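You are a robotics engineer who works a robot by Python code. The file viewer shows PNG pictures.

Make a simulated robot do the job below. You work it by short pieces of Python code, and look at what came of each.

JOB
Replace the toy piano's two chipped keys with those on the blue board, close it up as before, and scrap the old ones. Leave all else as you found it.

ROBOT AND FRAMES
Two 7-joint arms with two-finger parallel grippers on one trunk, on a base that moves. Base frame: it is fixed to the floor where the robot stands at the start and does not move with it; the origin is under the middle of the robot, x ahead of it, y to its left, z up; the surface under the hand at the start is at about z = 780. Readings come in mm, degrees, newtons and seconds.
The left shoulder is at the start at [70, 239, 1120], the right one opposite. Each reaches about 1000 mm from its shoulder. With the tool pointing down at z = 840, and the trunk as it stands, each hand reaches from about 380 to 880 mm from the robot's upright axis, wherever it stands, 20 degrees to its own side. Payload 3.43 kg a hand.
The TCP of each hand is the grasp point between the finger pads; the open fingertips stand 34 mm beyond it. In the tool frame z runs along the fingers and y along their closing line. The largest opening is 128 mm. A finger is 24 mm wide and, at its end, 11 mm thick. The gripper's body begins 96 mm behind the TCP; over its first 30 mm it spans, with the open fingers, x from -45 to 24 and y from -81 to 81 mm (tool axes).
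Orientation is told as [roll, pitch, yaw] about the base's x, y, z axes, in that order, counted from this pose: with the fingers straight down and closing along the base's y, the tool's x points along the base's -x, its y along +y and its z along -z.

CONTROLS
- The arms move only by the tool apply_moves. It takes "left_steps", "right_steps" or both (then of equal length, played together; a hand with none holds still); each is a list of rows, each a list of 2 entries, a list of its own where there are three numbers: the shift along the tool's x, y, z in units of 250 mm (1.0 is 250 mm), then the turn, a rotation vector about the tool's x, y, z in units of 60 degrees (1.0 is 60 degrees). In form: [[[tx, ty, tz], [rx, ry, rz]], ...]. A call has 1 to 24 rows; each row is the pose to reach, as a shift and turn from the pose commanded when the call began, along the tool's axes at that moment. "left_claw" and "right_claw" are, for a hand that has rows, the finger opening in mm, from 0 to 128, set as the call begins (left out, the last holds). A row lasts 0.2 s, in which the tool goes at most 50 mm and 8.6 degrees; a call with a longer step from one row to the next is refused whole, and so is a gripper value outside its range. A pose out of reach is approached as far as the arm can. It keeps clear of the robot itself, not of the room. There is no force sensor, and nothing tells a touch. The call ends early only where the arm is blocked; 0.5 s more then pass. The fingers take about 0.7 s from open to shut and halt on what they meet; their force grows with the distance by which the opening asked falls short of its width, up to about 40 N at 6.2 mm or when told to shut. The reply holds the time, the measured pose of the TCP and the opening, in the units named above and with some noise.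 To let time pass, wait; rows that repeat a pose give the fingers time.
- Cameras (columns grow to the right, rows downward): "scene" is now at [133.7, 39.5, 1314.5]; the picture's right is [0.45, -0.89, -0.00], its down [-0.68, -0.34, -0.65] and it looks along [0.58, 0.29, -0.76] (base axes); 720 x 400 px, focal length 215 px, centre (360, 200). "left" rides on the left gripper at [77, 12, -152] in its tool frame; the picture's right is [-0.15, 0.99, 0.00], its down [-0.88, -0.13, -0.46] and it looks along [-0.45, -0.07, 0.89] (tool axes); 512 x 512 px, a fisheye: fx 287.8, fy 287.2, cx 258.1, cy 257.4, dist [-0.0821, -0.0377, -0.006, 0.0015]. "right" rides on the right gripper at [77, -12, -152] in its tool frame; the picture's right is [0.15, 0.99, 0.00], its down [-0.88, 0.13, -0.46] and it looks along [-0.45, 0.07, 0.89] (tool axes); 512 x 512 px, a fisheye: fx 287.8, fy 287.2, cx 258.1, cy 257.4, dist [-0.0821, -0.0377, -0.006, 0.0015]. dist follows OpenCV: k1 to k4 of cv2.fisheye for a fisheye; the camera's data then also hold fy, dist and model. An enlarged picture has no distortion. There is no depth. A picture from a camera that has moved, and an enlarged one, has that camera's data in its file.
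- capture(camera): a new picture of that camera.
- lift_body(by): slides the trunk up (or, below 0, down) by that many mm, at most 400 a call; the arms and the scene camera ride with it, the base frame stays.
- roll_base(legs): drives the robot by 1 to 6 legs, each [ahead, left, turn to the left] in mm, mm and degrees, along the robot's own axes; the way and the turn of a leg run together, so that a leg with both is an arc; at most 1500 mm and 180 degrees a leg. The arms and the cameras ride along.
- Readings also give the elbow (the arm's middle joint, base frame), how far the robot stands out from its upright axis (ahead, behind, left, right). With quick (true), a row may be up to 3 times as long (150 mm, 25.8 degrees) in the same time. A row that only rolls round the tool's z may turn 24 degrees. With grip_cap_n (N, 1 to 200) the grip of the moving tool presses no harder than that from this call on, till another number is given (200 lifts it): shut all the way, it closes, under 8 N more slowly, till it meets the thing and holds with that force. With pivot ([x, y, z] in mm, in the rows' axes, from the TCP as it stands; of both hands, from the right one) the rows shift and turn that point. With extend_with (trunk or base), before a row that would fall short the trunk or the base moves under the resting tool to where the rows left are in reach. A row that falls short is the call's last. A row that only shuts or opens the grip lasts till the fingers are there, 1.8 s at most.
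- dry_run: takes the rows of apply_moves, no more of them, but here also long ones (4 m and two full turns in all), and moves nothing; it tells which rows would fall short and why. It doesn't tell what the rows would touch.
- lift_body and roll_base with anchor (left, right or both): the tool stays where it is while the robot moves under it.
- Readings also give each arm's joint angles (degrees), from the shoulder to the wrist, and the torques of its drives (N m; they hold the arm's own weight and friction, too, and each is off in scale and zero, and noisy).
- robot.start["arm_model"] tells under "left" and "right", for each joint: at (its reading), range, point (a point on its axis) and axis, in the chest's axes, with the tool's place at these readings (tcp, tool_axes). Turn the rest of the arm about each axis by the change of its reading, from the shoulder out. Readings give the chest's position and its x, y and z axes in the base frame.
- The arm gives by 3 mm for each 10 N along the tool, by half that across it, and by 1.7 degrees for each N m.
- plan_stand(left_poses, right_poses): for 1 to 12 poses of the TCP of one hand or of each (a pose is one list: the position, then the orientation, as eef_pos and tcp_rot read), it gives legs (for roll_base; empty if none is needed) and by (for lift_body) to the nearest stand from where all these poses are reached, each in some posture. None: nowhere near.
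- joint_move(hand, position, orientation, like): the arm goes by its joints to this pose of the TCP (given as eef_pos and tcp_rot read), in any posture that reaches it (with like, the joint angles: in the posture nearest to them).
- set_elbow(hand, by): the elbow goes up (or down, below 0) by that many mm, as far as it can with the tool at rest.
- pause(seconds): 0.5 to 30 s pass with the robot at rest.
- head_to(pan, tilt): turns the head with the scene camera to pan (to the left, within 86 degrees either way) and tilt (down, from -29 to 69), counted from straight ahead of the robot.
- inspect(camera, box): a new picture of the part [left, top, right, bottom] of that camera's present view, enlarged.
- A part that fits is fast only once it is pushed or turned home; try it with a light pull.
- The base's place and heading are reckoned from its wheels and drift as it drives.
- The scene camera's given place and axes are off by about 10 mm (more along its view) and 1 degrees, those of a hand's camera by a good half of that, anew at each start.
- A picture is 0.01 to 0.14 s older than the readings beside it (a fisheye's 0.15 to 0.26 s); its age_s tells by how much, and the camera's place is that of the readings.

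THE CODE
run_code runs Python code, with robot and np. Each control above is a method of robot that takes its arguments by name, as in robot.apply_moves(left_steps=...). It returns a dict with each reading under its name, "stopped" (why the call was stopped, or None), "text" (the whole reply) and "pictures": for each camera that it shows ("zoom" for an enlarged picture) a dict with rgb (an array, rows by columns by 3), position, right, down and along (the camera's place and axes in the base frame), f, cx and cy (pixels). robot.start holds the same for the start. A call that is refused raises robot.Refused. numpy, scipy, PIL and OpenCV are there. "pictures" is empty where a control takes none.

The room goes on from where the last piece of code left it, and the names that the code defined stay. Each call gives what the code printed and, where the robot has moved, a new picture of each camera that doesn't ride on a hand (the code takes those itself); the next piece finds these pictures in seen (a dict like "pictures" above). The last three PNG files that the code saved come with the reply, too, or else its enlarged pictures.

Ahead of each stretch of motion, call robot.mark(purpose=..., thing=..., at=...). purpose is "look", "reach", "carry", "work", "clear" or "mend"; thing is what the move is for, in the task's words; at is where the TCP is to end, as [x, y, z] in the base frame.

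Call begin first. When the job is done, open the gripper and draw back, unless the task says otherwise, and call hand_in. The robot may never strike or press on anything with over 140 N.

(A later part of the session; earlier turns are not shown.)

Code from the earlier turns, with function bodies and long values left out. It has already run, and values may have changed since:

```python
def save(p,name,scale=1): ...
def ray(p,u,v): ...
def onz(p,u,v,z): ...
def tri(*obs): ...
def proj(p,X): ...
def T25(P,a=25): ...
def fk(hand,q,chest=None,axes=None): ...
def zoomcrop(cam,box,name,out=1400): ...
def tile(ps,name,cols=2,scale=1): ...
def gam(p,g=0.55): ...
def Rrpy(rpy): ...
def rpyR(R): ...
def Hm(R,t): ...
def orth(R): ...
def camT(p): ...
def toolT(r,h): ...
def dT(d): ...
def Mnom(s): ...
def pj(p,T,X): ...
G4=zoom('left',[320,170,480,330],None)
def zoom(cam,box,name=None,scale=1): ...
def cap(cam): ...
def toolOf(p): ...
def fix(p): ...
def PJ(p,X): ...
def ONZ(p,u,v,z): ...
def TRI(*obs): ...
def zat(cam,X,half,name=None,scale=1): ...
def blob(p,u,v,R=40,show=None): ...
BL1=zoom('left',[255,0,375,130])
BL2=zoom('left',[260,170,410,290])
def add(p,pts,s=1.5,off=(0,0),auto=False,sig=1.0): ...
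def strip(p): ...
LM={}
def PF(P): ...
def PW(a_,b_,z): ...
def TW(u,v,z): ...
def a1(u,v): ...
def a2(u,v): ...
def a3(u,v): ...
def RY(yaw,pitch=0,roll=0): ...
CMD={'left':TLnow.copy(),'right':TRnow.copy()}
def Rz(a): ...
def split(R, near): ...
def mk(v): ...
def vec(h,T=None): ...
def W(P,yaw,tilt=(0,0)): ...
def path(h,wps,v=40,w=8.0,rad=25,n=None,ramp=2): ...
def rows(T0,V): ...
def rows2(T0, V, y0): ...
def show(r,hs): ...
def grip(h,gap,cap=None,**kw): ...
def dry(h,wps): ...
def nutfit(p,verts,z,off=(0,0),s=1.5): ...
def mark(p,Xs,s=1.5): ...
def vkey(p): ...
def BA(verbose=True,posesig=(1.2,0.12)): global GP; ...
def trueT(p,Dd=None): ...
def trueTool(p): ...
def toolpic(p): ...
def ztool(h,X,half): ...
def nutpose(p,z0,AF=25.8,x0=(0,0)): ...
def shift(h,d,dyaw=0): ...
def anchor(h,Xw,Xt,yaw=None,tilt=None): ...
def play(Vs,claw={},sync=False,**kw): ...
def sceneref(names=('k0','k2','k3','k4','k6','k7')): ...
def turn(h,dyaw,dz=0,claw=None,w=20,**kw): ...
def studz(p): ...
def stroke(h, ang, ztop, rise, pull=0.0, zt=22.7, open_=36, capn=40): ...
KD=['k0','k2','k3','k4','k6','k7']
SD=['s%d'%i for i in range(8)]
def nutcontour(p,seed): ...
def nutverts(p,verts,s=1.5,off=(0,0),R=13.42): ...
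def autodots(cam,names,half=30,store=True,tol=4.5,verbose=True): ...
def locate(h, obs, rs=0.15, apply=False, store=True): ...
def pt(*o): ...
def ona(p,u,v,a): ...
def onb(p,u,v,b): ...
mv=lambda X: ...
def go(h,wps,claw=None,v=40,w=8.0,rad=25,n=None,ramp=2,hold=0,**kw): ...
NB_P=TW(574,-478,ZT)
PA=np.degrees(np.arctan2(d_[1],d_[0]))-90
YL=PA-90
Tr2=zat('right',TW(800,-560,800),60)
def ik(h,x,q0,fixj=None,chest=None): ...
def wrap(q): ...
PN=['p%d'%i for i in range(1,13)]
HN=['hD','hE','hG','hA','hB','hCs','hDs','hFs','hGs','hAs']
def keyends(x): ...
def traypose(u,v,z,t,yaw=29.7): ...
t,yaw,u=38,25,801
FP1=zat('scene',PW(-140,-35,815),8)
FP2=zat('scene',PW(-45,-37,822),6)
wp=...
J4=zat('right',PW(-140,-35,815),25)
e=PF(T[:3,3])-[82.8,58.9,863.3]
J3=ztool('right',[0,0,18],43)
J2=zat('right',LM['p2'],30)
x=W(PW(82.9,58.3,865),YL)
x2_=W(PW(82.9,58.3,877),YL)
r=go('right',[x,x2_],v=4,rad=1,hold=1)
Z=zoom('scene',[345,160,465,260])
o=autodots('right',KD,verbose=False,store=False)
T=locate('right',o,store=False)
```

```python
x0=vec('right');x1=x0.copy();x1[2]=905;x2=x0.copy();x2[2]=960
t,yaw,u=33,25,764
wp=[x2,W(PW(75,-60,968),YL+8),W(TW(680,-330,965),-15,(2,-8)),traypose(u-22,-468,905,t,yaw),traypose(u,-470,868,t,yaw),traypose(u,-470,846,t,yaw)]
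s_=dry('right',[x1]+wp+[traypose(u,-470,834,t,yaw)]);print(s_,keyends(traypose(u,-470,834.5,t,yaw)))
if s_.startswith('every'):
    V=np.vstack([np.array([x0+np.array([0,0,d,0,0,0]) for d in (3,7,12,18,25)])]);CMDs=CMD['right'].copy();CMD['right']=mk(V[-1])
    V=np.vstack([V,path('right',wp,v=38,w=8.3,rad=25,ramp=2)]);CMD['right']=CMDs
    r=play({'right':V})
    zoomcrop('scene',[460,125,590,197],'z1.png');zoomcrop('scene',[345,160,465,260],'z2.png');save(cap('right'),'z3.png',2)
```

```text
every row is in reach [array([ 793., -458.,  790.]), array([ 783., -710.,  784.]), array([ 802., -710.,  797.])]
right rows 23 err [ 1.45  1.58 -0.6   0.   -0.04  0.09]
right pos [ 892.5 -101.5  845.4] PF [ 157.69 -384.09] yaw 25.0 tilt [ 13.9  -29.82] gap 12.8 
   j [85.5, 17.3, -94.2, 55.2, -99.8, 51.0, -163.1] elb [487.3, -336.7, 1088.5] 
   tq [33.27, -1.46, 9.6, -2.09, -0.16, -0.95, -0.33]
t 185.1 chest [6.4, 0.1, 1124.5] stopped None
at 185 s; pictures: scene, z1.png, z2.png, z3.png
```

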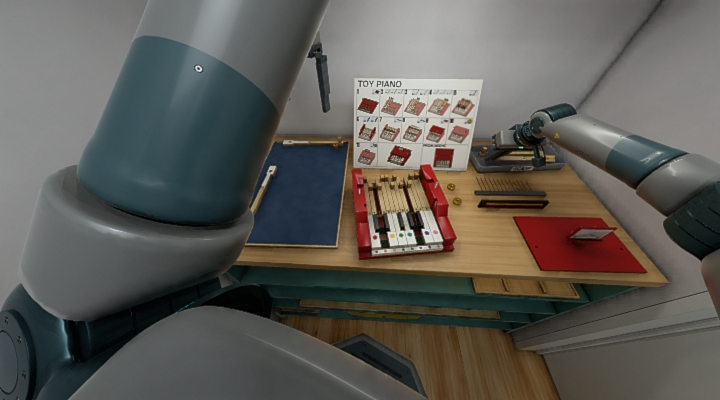

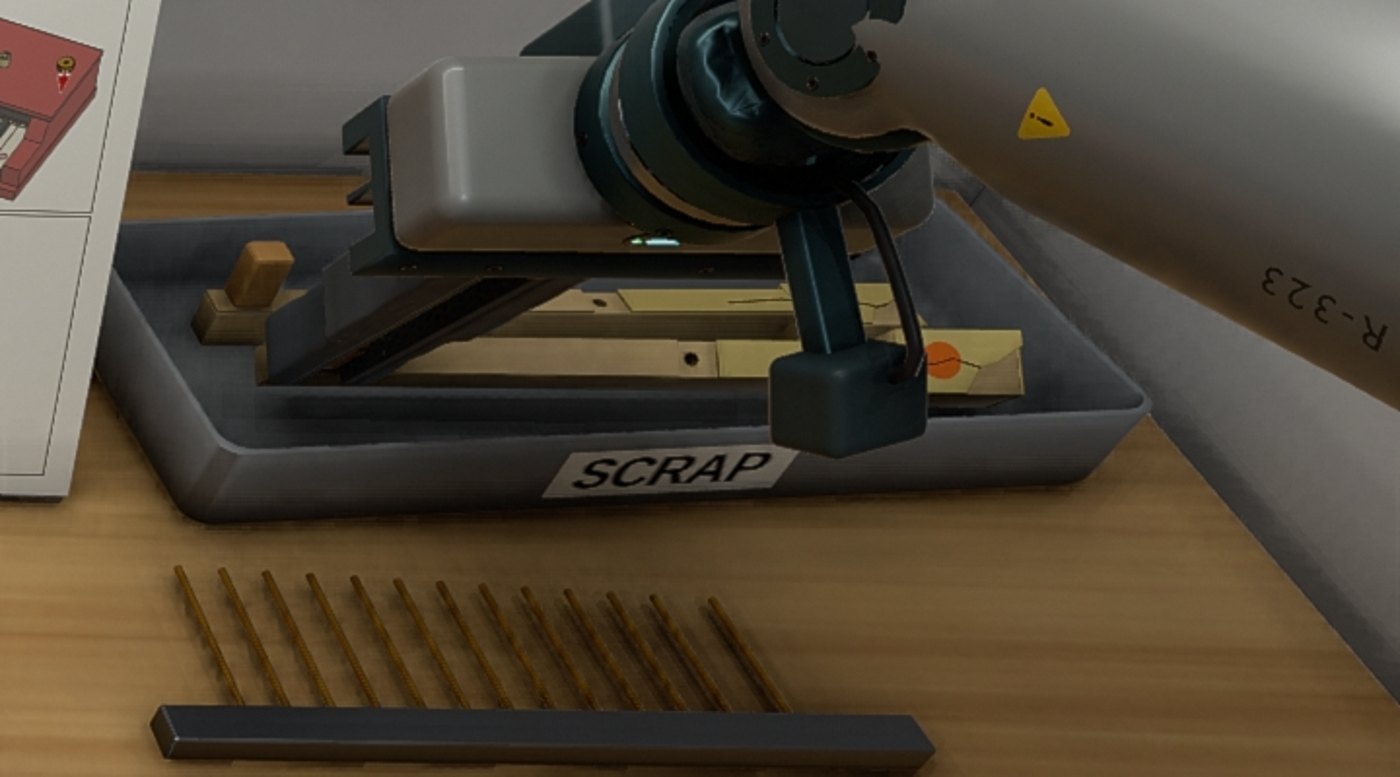

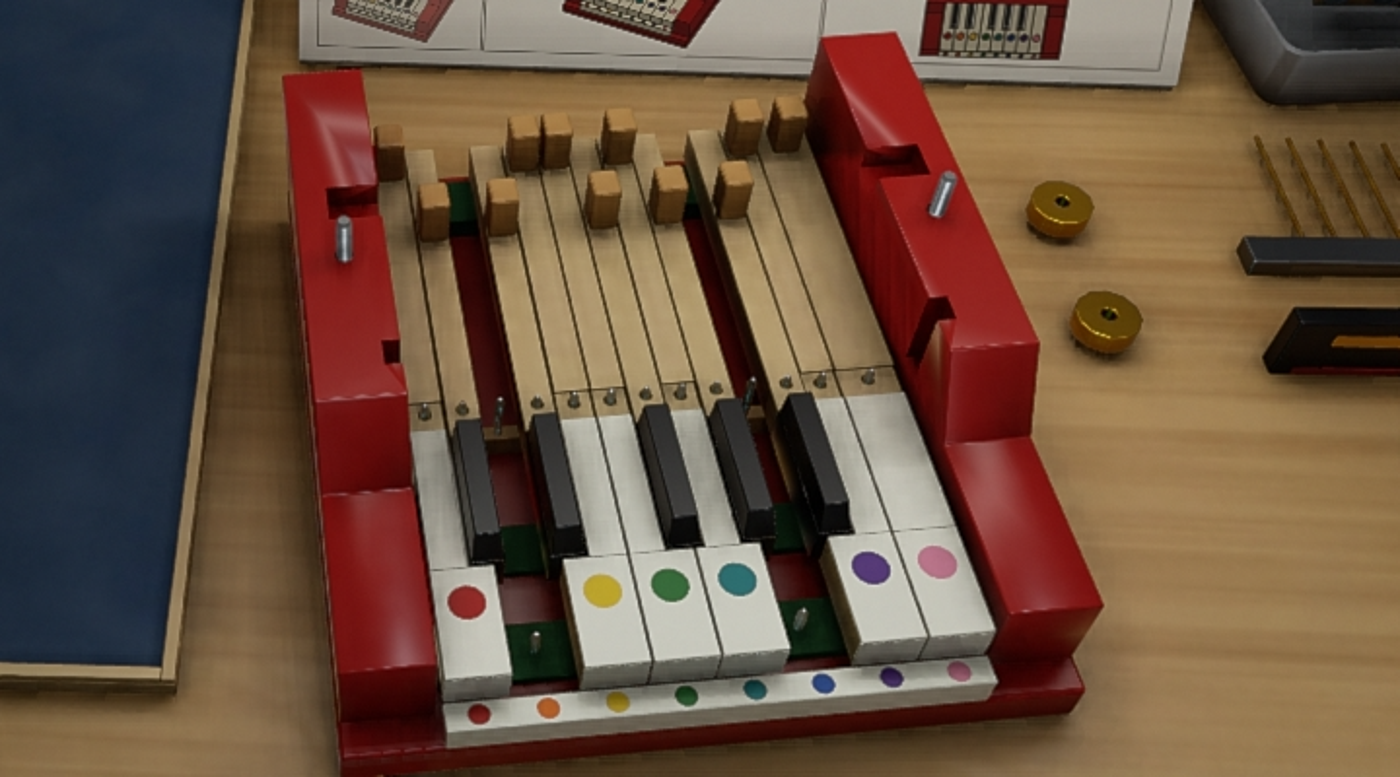

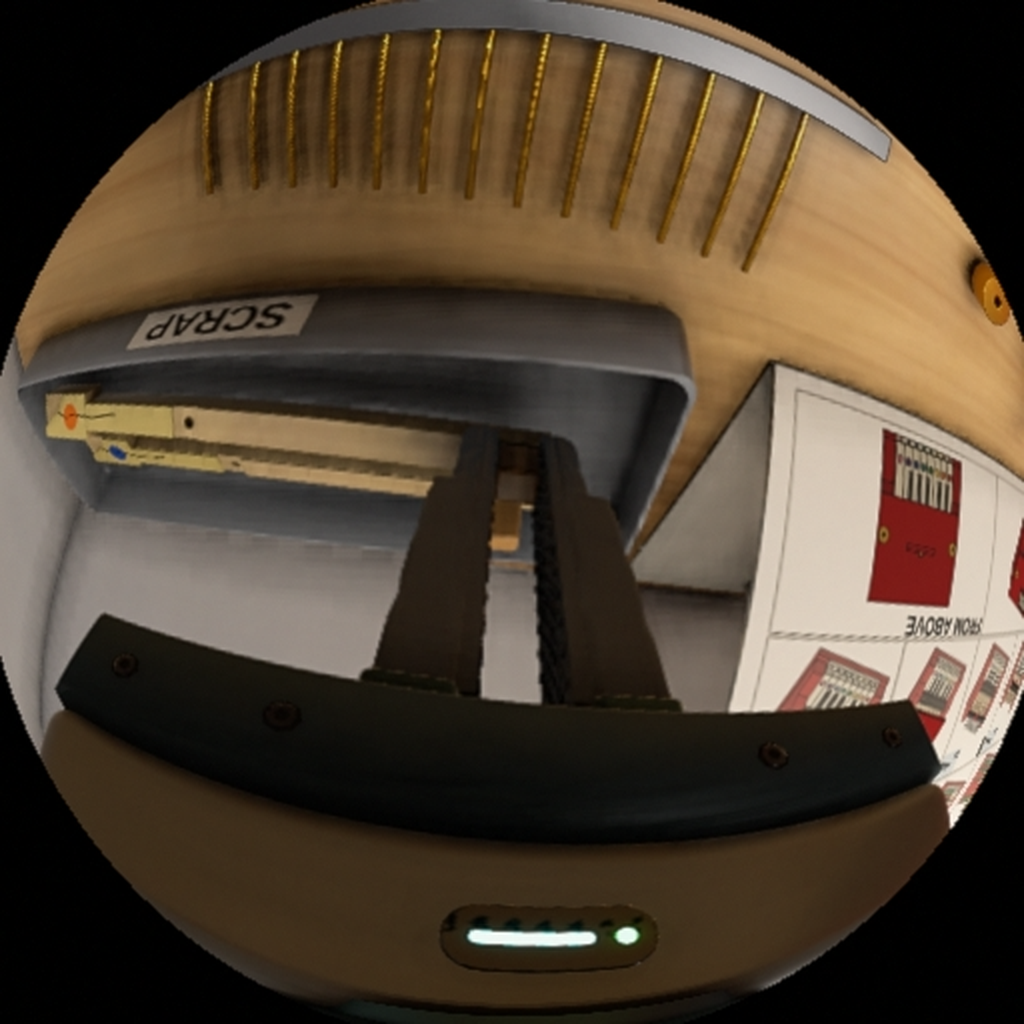

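```python
r=go('right',[traypose(u,-470,834.8,t,yaw)],v=7,quiet=True)
robot.mark(purpose='clear',thing="chipped orange-dot key",at=[*map(float,NB_P[:2]),930])
r=grip('right',24,quiet=True)
r=go('right',[traypose(u-30,-470,885,t,yaw),W([*NB_P[:2],930],-65)],v=40,w=8.3,rad=30)
zoomcrop('scene',[460,125,590,197],'z1.png')
print('corner',T25(ONZ(G4,(1190-768)/1.5,253/1.5,783)),T25(ONZ(BL1,281/1.5,685/1.5,783)),'wall',T25(ONZ(BL1,110/1.5,30/1.5,783)),'back',T25(ONZ(BL2,(800-768)/1.5,722/1.5,783)))
o=autodots('left',KD+['od','bd'],half=10,verbose=False);T=locate('left',o)
_=autodots('scene',KD+SD+['od','bd'],verbose=False)
G1_=zat('left',LM['bh'],9);G2_=zat('left',TW(500,335,820),6);G3_=zat('left',LM['oh'],10);G4_=zat('left',TW(891,97,820),12)
tile([G1_,G2_,G3_,G4_],'z2.png',scale=1.5)
G5_=zat('scene',LM['bh'],6);G6_=zat('scene',LM['oh'],6);G7_=zat('scene',TW(891,97,820),6);tile([G5_,G6_,G7_],'z3.png')
```

```text
right rows 15 err [ 0.77  2.13 -1.    0.2   0.13 -0.05]
right pos [ 723.  -188.5  929. ] PF [ -32.13 -367.72] yaw -64.8 tilt [ 0.13 -0.05] gap 24.0 
   j [96.5, 27.9, -94.7, 74.7, -84.3, 89.6, -68.5] elb [462.7, -409.9, 1164.3] 
   tq [30.47, -1.78, 10.59, -3.19, 0.21, -0.28, -0.4]
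t 190.8 chest [6.1, -0.2, 1124.5] stopped None
corner [959.2  425.24 783.  ] [962.29 425.27 783.  ] wall [428.58 437.3  783.  ] back [954.51  33.4  783.  ]
located [ 196.71  243.71 1070.83] [ 0.06 -0.03  0.24] minus cmd (piano axes) [-0.58 -0.63 -0.17] [-0.04 -0.03  0.04] res 0.1
at 191 s; pictures: scene, z1.png, z2.png, z3.png
```

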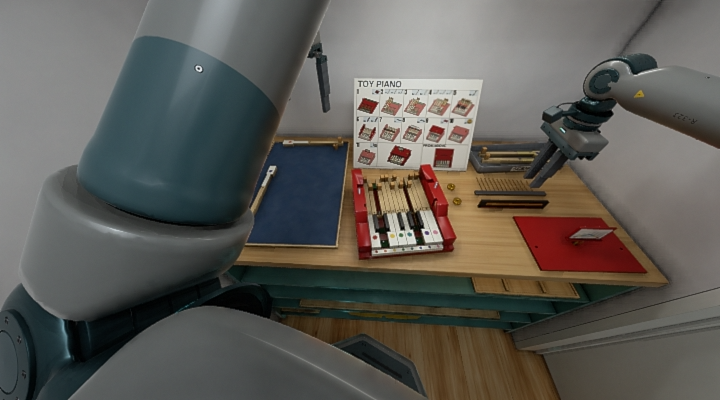

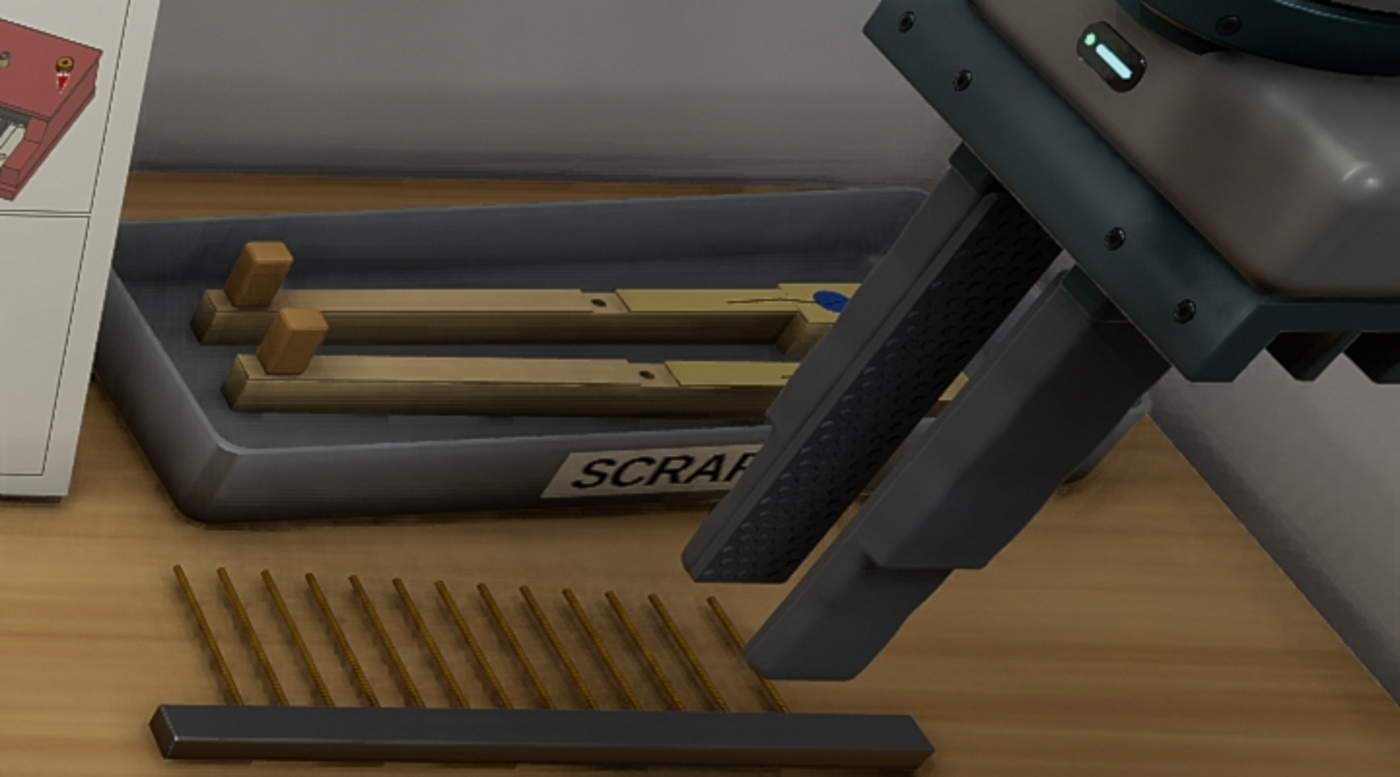

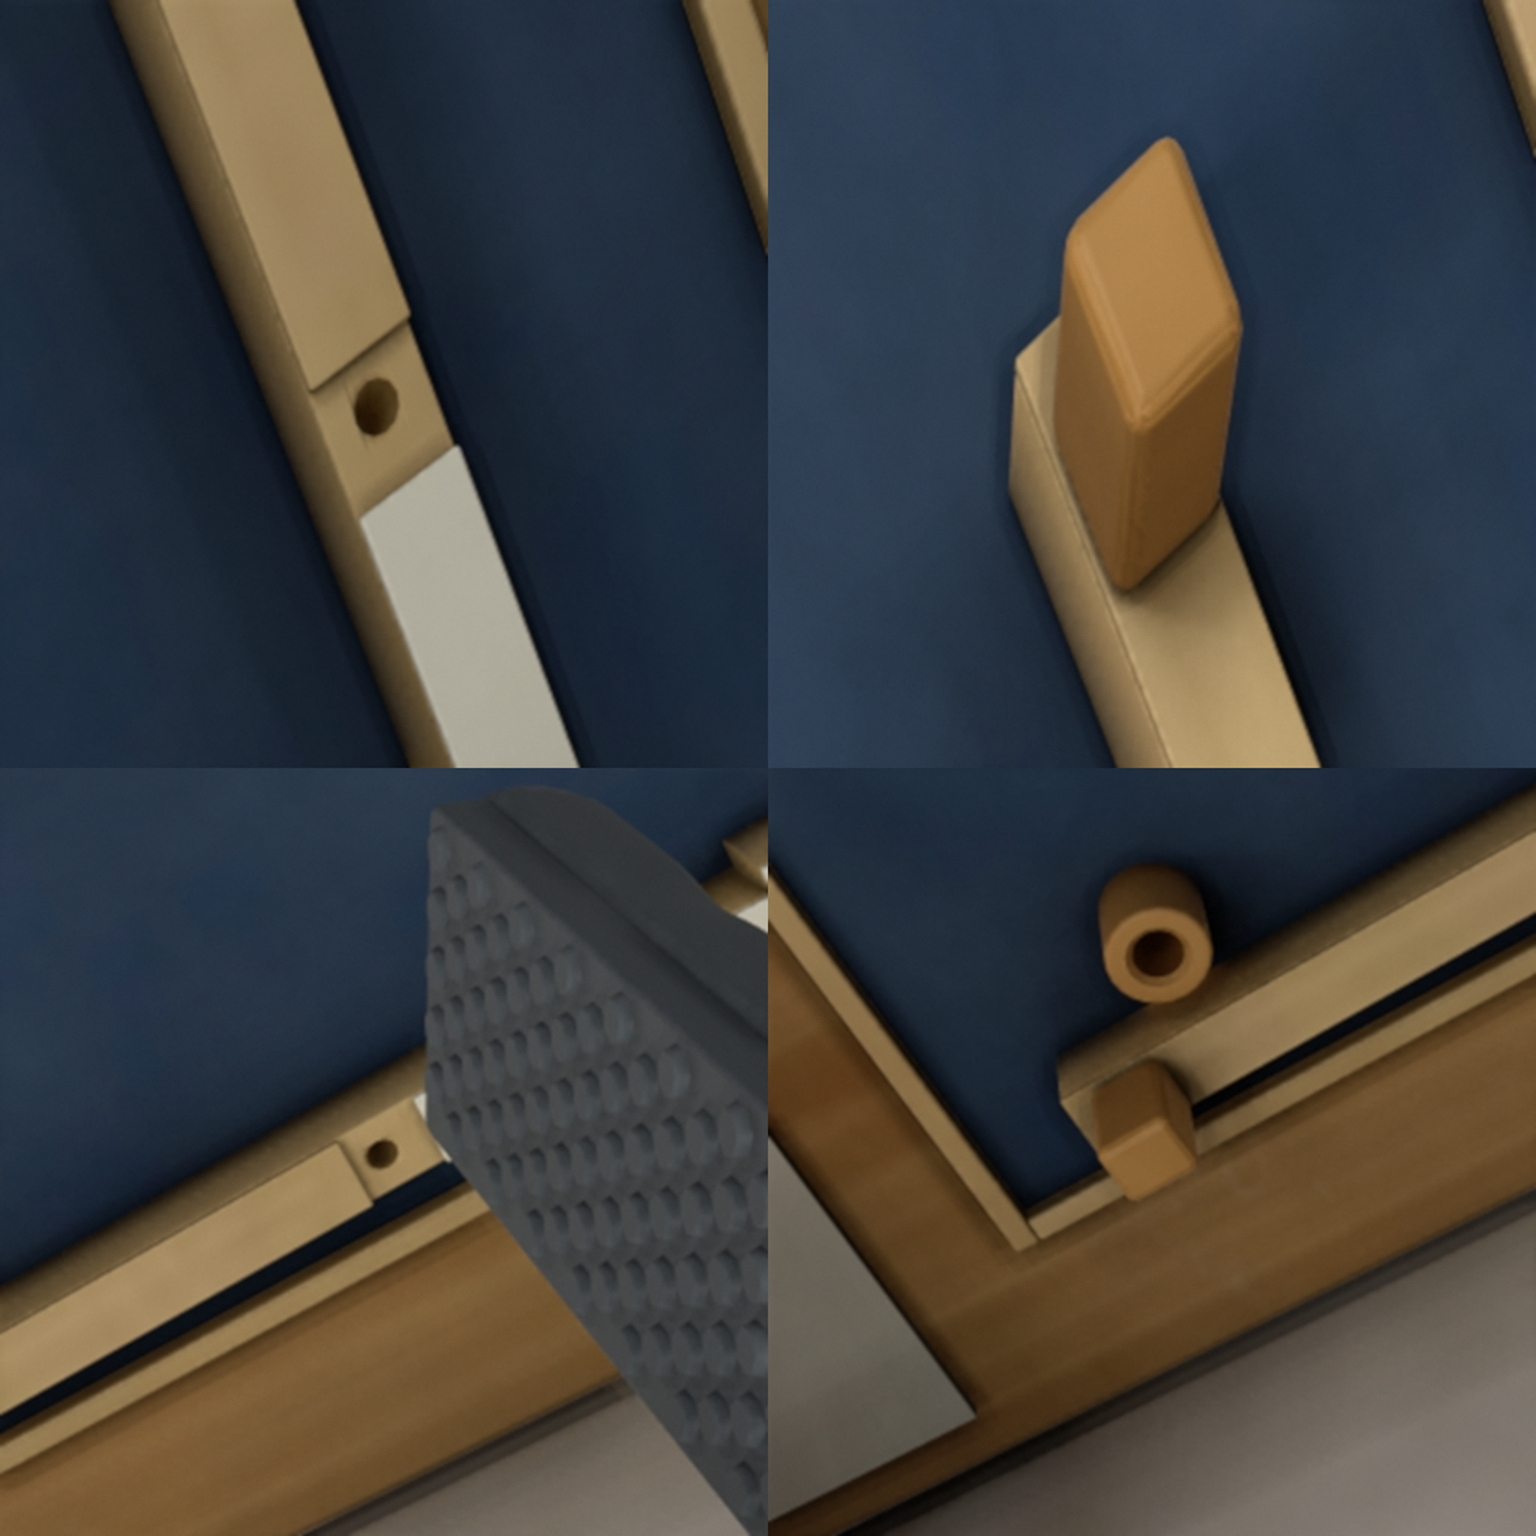

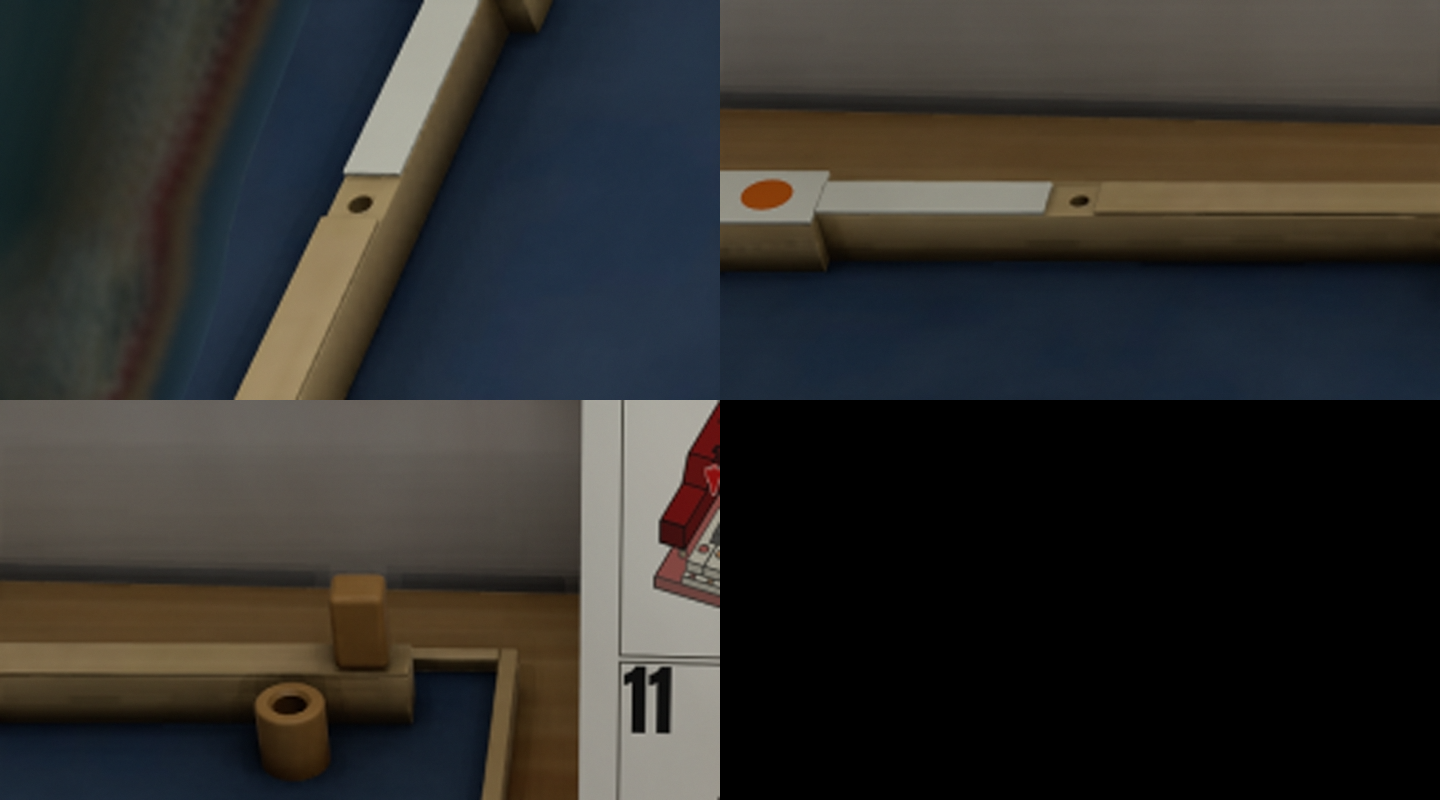

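```python
add(G1_,dict(bh=(376,407)));add(G3_,dict(oh=(381,1154)),1.5,(0,768));add(G4_,dict(hold=(1157,954)),1.5,(768,768));add(G4_,dict(oham=(1146,1162)),1.5,(768,768),sig=3)
add(G5_,dict(bh=(360,204)),1);add(G6_,dict(oh=(1080,201)),1,(720,0));add(G7_,dict(hold=(291,703)),1,(0,400));add(G7_,dict(oham=(358,587)),1,(0,400),sig=3)
BA(verbose=False)
PO=(LM['stL']+LM['stR'])/2;d_=LM['p2']-LM['p11'];PA0=PA;d_=LM['stL']-LM['stR'];PA=np.degrees(np.arctan2(d_[1],d_[0]))-90;YL=PA-90;print(PO,PA0,PA)
for n in ('p2','p9','k0','k7','hD','hA'): print(n,PF(LM[n]))
for n in ('bh','bd','oh','od','oham','hold'): print(n,LM[n],T25(LM[n]))
LM['bham']=ONZ(G2_,(1153-768)/1.5,285/1.5,LM['bd'][2]+21);print('bham',LM['bham'],T25(LM['bham']))
for a,b in (('bham','bh'),('bham','bd'),('bh','bd'),('oham','oh'),('oham','od'),('oh','od')):
    d=LM[b]-LM[a];print(a,b,np.hypot(*d[:2]).round(2),np.degrees(np.arctan2(d[1],d[0])).round(2),d[2].round(2))
def scan(x,lift,j3s=(100,70,40,20,0,-20,-40,-70,-100)):
    ch=[5.3,0.8,1119+lift]
    for j3 in j3s:
        best=None
        for q0 in ([40,10,j3,90,-j3,-90,0],[80,0,j3,70,-j3,-90,0],[10,40,j3,110,-j3,-100,60],[60,30,j3,110,-j3,-80,-60]):
            q,e=ik('left',x,q0,(2,j3),ch);q=wrap(q)
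            if q[5]>0: q=wrap(q+[0,0,0,0,180,0,180]);q[5]*=-1
            if e<1 and -66<q[0]<170 and -40<q[1]<147 and q[3]>0: best=q;break
        if best is not None:
            el=fk('left',best,ch)[2][3];print('  ',np.round(best),'elbow',el.round(),'v',T25(el)[1].round())
for lift in (250,330):
  for n,x in dict(blue=W(TW(497,335,842),114),blueUp=W(TW(520,290,900),105),mid=W(TW(600,120,955),30),pA=W(PW(82.8,-36.6,865),-58)).items():
    print(lift,n);scan(x,lift,(70,40,20,0,-20,-40))
```

```text
[554.65 139.83 887.63] 32.099685070487794 32.08281042648308
p2 [-45.05  58.75 832.44]
p9 [-45.09 -36.9  832.3 ]
k0 [-127.     82.09  827.86]
k7 [-126.94  -82.37  827.74]
hD [ 82.78  58.98 848.83]
hA [ 82.74 -36.43 848.65]
bh [423.3  568.09 803.05] [623.72 335.97 803.05]
bd [498.67 600.41 804.32] [705.69 333.41 804.32]
oh [709.92 578.89 802.13] [888.05 224.63 802.13]
od [674.8  653.24 803.57] [887.65 306.85 803.57]
oham [765.36 463.26 824.84] [889.44  96.4  824.84]
hold [737.77 469.23 805.22] [866.95 113.47 805.22]
bham [306.68 515.41 825.32] [495.77 337.51 825.32]
bham bh 127.96 24.31 -22.27
bham bd 209.96 23.88 -21.0
bh bd 82.01 23.21 1.27
oham oh 128.24 115.62 -22.71
oham od 210.46 115.49 -21.27
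oh od 82.22 115.28 1.44
250 blue
   [  20.   -9.   70.  117.  -24. -114.   35.] elbow [229. 202. 972.] v 86.0
   [  -7.   10.   40.  117.   14. -118.   81.] elbow [ 46. 337. 952.] v 286.0
   [ -22.   36.   20.  117.   40. -101.  115.] elbow [ -32.  499. 1042.] v 466.0
   [-30.  64.   0. 117.  54. -74. 139.] elbow [   5.  626. 1192.] v 565.0
   [-22.  78. -20. 117.  57. -59. 150.] elbow [  61.  657. 1267.] v 570.0
   [ -7.  83. -40. 117.  57. -54. 154.] elbow [  86.  663. 1292.] v 564.0
250 blueUp
   [  31.  -13.   70.  123.  -38. -116.   19.] elbow [ 300.  172. 1013.] v 29.0
   [   4.    6.   40.  123.    3. -130.   66.] elbow [126. 306. 949.] v 224.0
   [ -11.   32.   20.  123.   38. -116.  108.] elbow [  30.  477. 1013.] v 420.0
   [-19.  62.   0. 123.  57. -88. 133.] elbow [  36.  618. 1169.] v 545.0
   [-11.  77. -20. 123.  61. -72. 143.] elbow [  79.  655. 1259.] v 560.0
   [  4.  82. -40. 123.  62. -66. 147.] elbow [ 101.  662. 1292.] v 557.0
250 mid
   [  52.  -31.   70.  116.  -60. -102.  -46.] elbow [ 379.   47. 1141.] v -118.0
   [  31.  -17.   40.  116.  -39. -124.  -25.] elbow [ 305.  133. 1026.] v -8.0
   [  21.    0.   20.  116.   -9. -135.    5.] elbow [250. 255. 979.] v 125.0
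   [  17.   23.    0.  116.   29. -130.   43.] elbow [ 214.  408. 1001.] v 279.0
   [  21.   42.  -20.  116.   51. -114.   65.] elbow [ 213.  521. 1077.] v 382.0
   [  31.   54.  -40.  116.   61. -100.   74.] elbow [ 229.  576. 1153.] v 425.0
250 pA
   [ 39. -32.  40.  79. -47. -95. -84.] elbow [ 325.   28. 1096.] v -112.0
   [  33.  -22.   20.   79.  -30. -104.  -72.] elbow [ 312.   87. 1049.] v -53.0
   [  30.  -10.    0.   79.   -9. -110.  -56.] elbow [ 312.  169. 1021.] v 21.0
   [  33.    4.  -20.   79.   14. -109.  -38.] elbow [ 327.  257. 1026.] v 95.0
   [  39.   15.  -40.   79.   35. -102.  -23.] elbow [ 354.  330. 1060.] v 149.0
330 blue
   [  16.  -10.   70.  107.  -19. -102.   41.] elbow [ 197.  195. 1041.] v 94.0
   [  -7.    6.   40.  107.   10. -105.   77.] elbow [  40.  309. 1026.] v 263.0
   [-19.  26.  20. 107.  31. -95. 104.] elbow [ -26.  441. 1082.] v 411.0
   [-24.  49.   0. 107.  45. -77. 127.] elbow [ -16.  562. 1178.] v 516.0
   [-19.  64. -20. 107.  51. -63. 141.] elbow [  34.  621. 1254.] v 548.0
   [ -7.  72. -40. 107.  52. -54. 149.] elbow [  75.  641. 1295.] v 549.0
330 blueUp
   [  24.  -14.   70.  114.  -29. -107.   28.] elbow [ 254.  164. 1069.] v 41.0
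   [   0.    3.   40.  114.    2. -116.   66.] elbow [  98.  281. 1023.] v 213.0
   [ -12.   24.   20.  114.   28. -107.   98.] elbow [  19.  425. 1065.] v 377.0
   [-17.  49.   0. 114.  46. -89. 122.] elbow [  16.  561. 1169.] v 502.0
   [-12.  65. -20. 114.  53. -73. 136.] elbow [  60.  624. 1257.] v 540.0
   [  0.  73. -40. 114.  55. -64. 143.] elbow [  96.  643. 1304.] v 542.0
330 mid
   [ 44. -30.  70. 109. -51. -96. -40.] elbow [ 347.   55. 1178.] v -96.0
   [  24.  -17.   40.  109.  -31. -115.  -18.] elbow [ 263.  138. 1079.] v 14.0
   [  15.   -0.   20.  109.   -6. -122.    7.] elbow [ 207.  249. 1042.] v 138.0
   [  11.   20.    0.  109.   23. -118.   37.] elbow [ 178.  389. 1061.] v 277.0
   [  15.   39.  -20.  109.   43. -106.   58.] elbow [ 186.  498. 1126.] v 373.0
   [ 24.  50. -40. 109.  53. -93.  69.] elbow [ 211.  556. 1195.] v 415.0
330 pA
   [ 49. -36.  70.  68. -61. -73. -89.] elbow [ 353.   14. 1217.] v -136.0
   [ 36. -28.  40.  68. -42. -86. -79.] elbow [ 319.   56. 1151.] v -84.0
   [ 31. -20.  20.  68. -26. -93. -68.] elbow [ 304.  108. 1114.] v -31.0
   [ 29.  -9.   0.  68.  -8. -97. -55.] elbow [ 302.  176. 1093.] v 32.0
   [ 31.   3. -20.  68.  12. -97. -40.] elbow [ 315.  249. 1096.] v 92.0
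   [ 36.  12. -40.  68.  31. -92. -28.] elbow [ 340.  309. 1122.] v 137.0
at 191 s; pictures: none, as the robot has not moved
```

```python
q=toolpic(Tr2)
def onx(q,u,v,x):
    o,d=ray(q,u,v);return o+d*(x-o[0])/d[0]
print('rail corners',onx(q,437/2,188/2,22),onx(q,590/2,340/2,24),'housing',onx(q,700/2,470/2,21),onx(q,950/2,725/2,21))
Gp=zat('left',TW(755,33,783),12);Gq=zat('left',TW(945,30,783),12);Gr=zat('scene',TW(905,31,1040),10);tile([Gp,Gq],'z1.png',scale=1.5);save(Gr,'z2.png',1)
o=autodots('left',KD+['od','bd'],half=10,verbose=False,store=False);T=locate('left',o);CMD['left']=T.copy()
YO=25.5;ey=np.array([np.cos(np.radians(115.5)),np.sin(np.radians(115.5)),0]);ex=np.array([np.cos(np.radians(25.5)),np.sin(np.radians(25.5)),0])
OG=LM['oham']+12*ey+1.5*ex;OG[2]=840.5;print(T25(OG))
wpO=[W(TW(850,135,965),22),W(OG+8*ey+[0,0,75],YO),W(OG+2*ey+[0,0,28],YO)]
print(dry('left',wpO+[W(OG,YO)]))
```

```text
rail corners [ 22.    65.94 -96.02] [  24.     63.21 -116.78] housing [  21.     65.61 -125.8 ] [  21.     65.84 -138.7 ]
located [ 196.65  243.75 1070.83] [ 0.08 -0.03  0.25] minus cmd (piano axes) [-0.84 -0.77 -0.17] [-0.02 -0.03  0.05] res 0.17
[890.83 108.41 840.5 ]
every row is in reach
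at 191 s; pictures: scene, z1.png, z2.png
```

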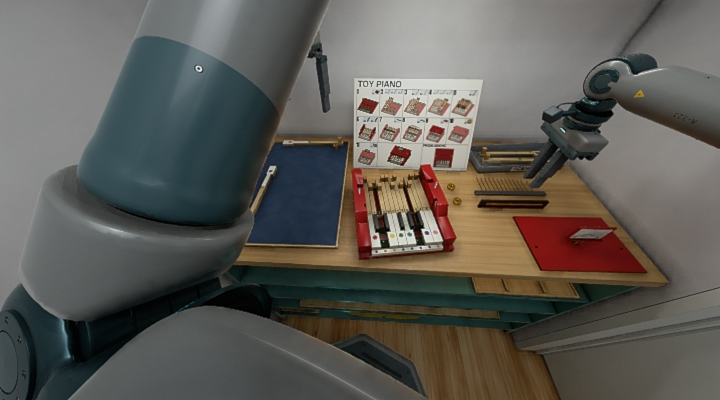

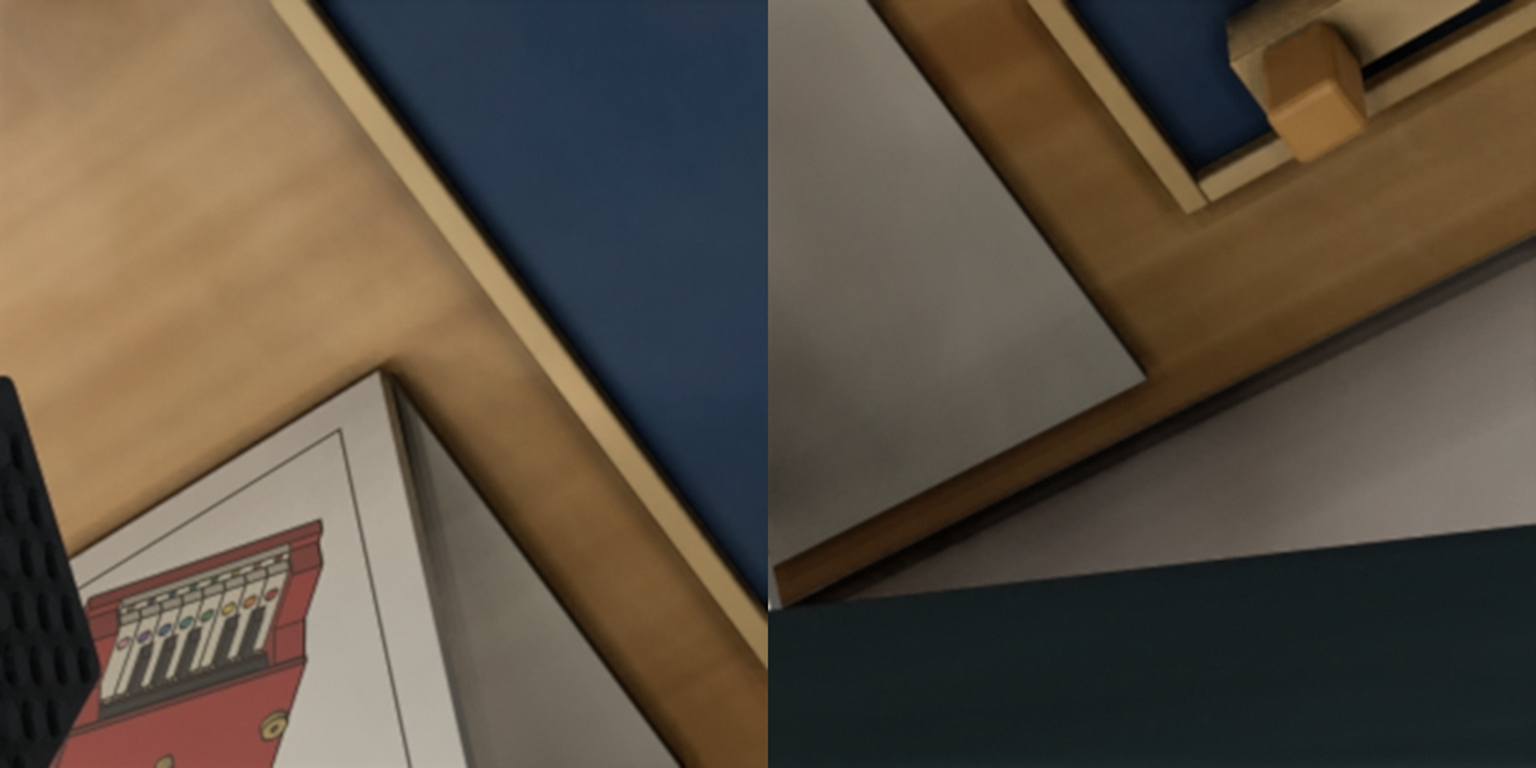

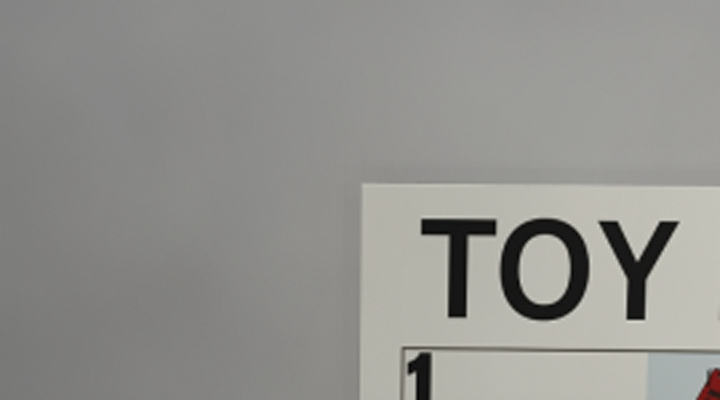

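```python
print(T25(ONZ(Gp,382/1.5,371/1.5,786)),T25(ONZ(Gq,(1146-768)/1.5,379/1.5,783)))
OG=LM['oham']+15*ey+1.5*ex;OG[2]=840.5
wpO=[W(TW(850,140,965),22),W(OG+8*ey+[0,0,75],YO),W(OG+2*ey+[0,0,28],YO)]
robot.mark(purpose='reach',thing="new orange-dot key on the blue board, by its hammer",at=[*map(float,OG)])
r=go('left',wpO,claw=54,v=34,rad=25,ramp=3,hold=2)
o=autodots('left',['od','bd','k0','k2','k3'],half=25)
J1=zat('left',LM['oham'],43);J2=zat('left',LM['oh'],25);J3=zat('left',LM['od'],20)
tile([mark(p_,[LM[n] for n in ('oham','oh','od','hold')]) for p_ in (J1,J2,J3)],'z1.png');save(cap('left'),'z2.png',2);zoomcrop('scene',[280,40,420,160],'z3.png')
```

```text
[752.04  35.19 786.  ] [943.75  29.65 783.  ]
left rows 13 err [-1.5   0.85  2.9  -0.2   0.09 -0.18]
left pos [757.9 480.1 871.4] PF [352.95 180.35] yaw 25.3 tilt [ 0.09 -0.18] gap 54.0 
   j [101.3, 1.2, 123.1, 49.7, -121.1, -73.0, -17.6] elb [488.4, 273.4, 1191.3] 
   tq [30.96, -0.84, -7.48, -3.79, -0.18, 0.11, -0.46]
t 194.3 chest [6.7, 0.1, 1124.4] stopped None
od 1.06;
at 194 s; pictures: scene, z1.png, z2.png, z3.png
```

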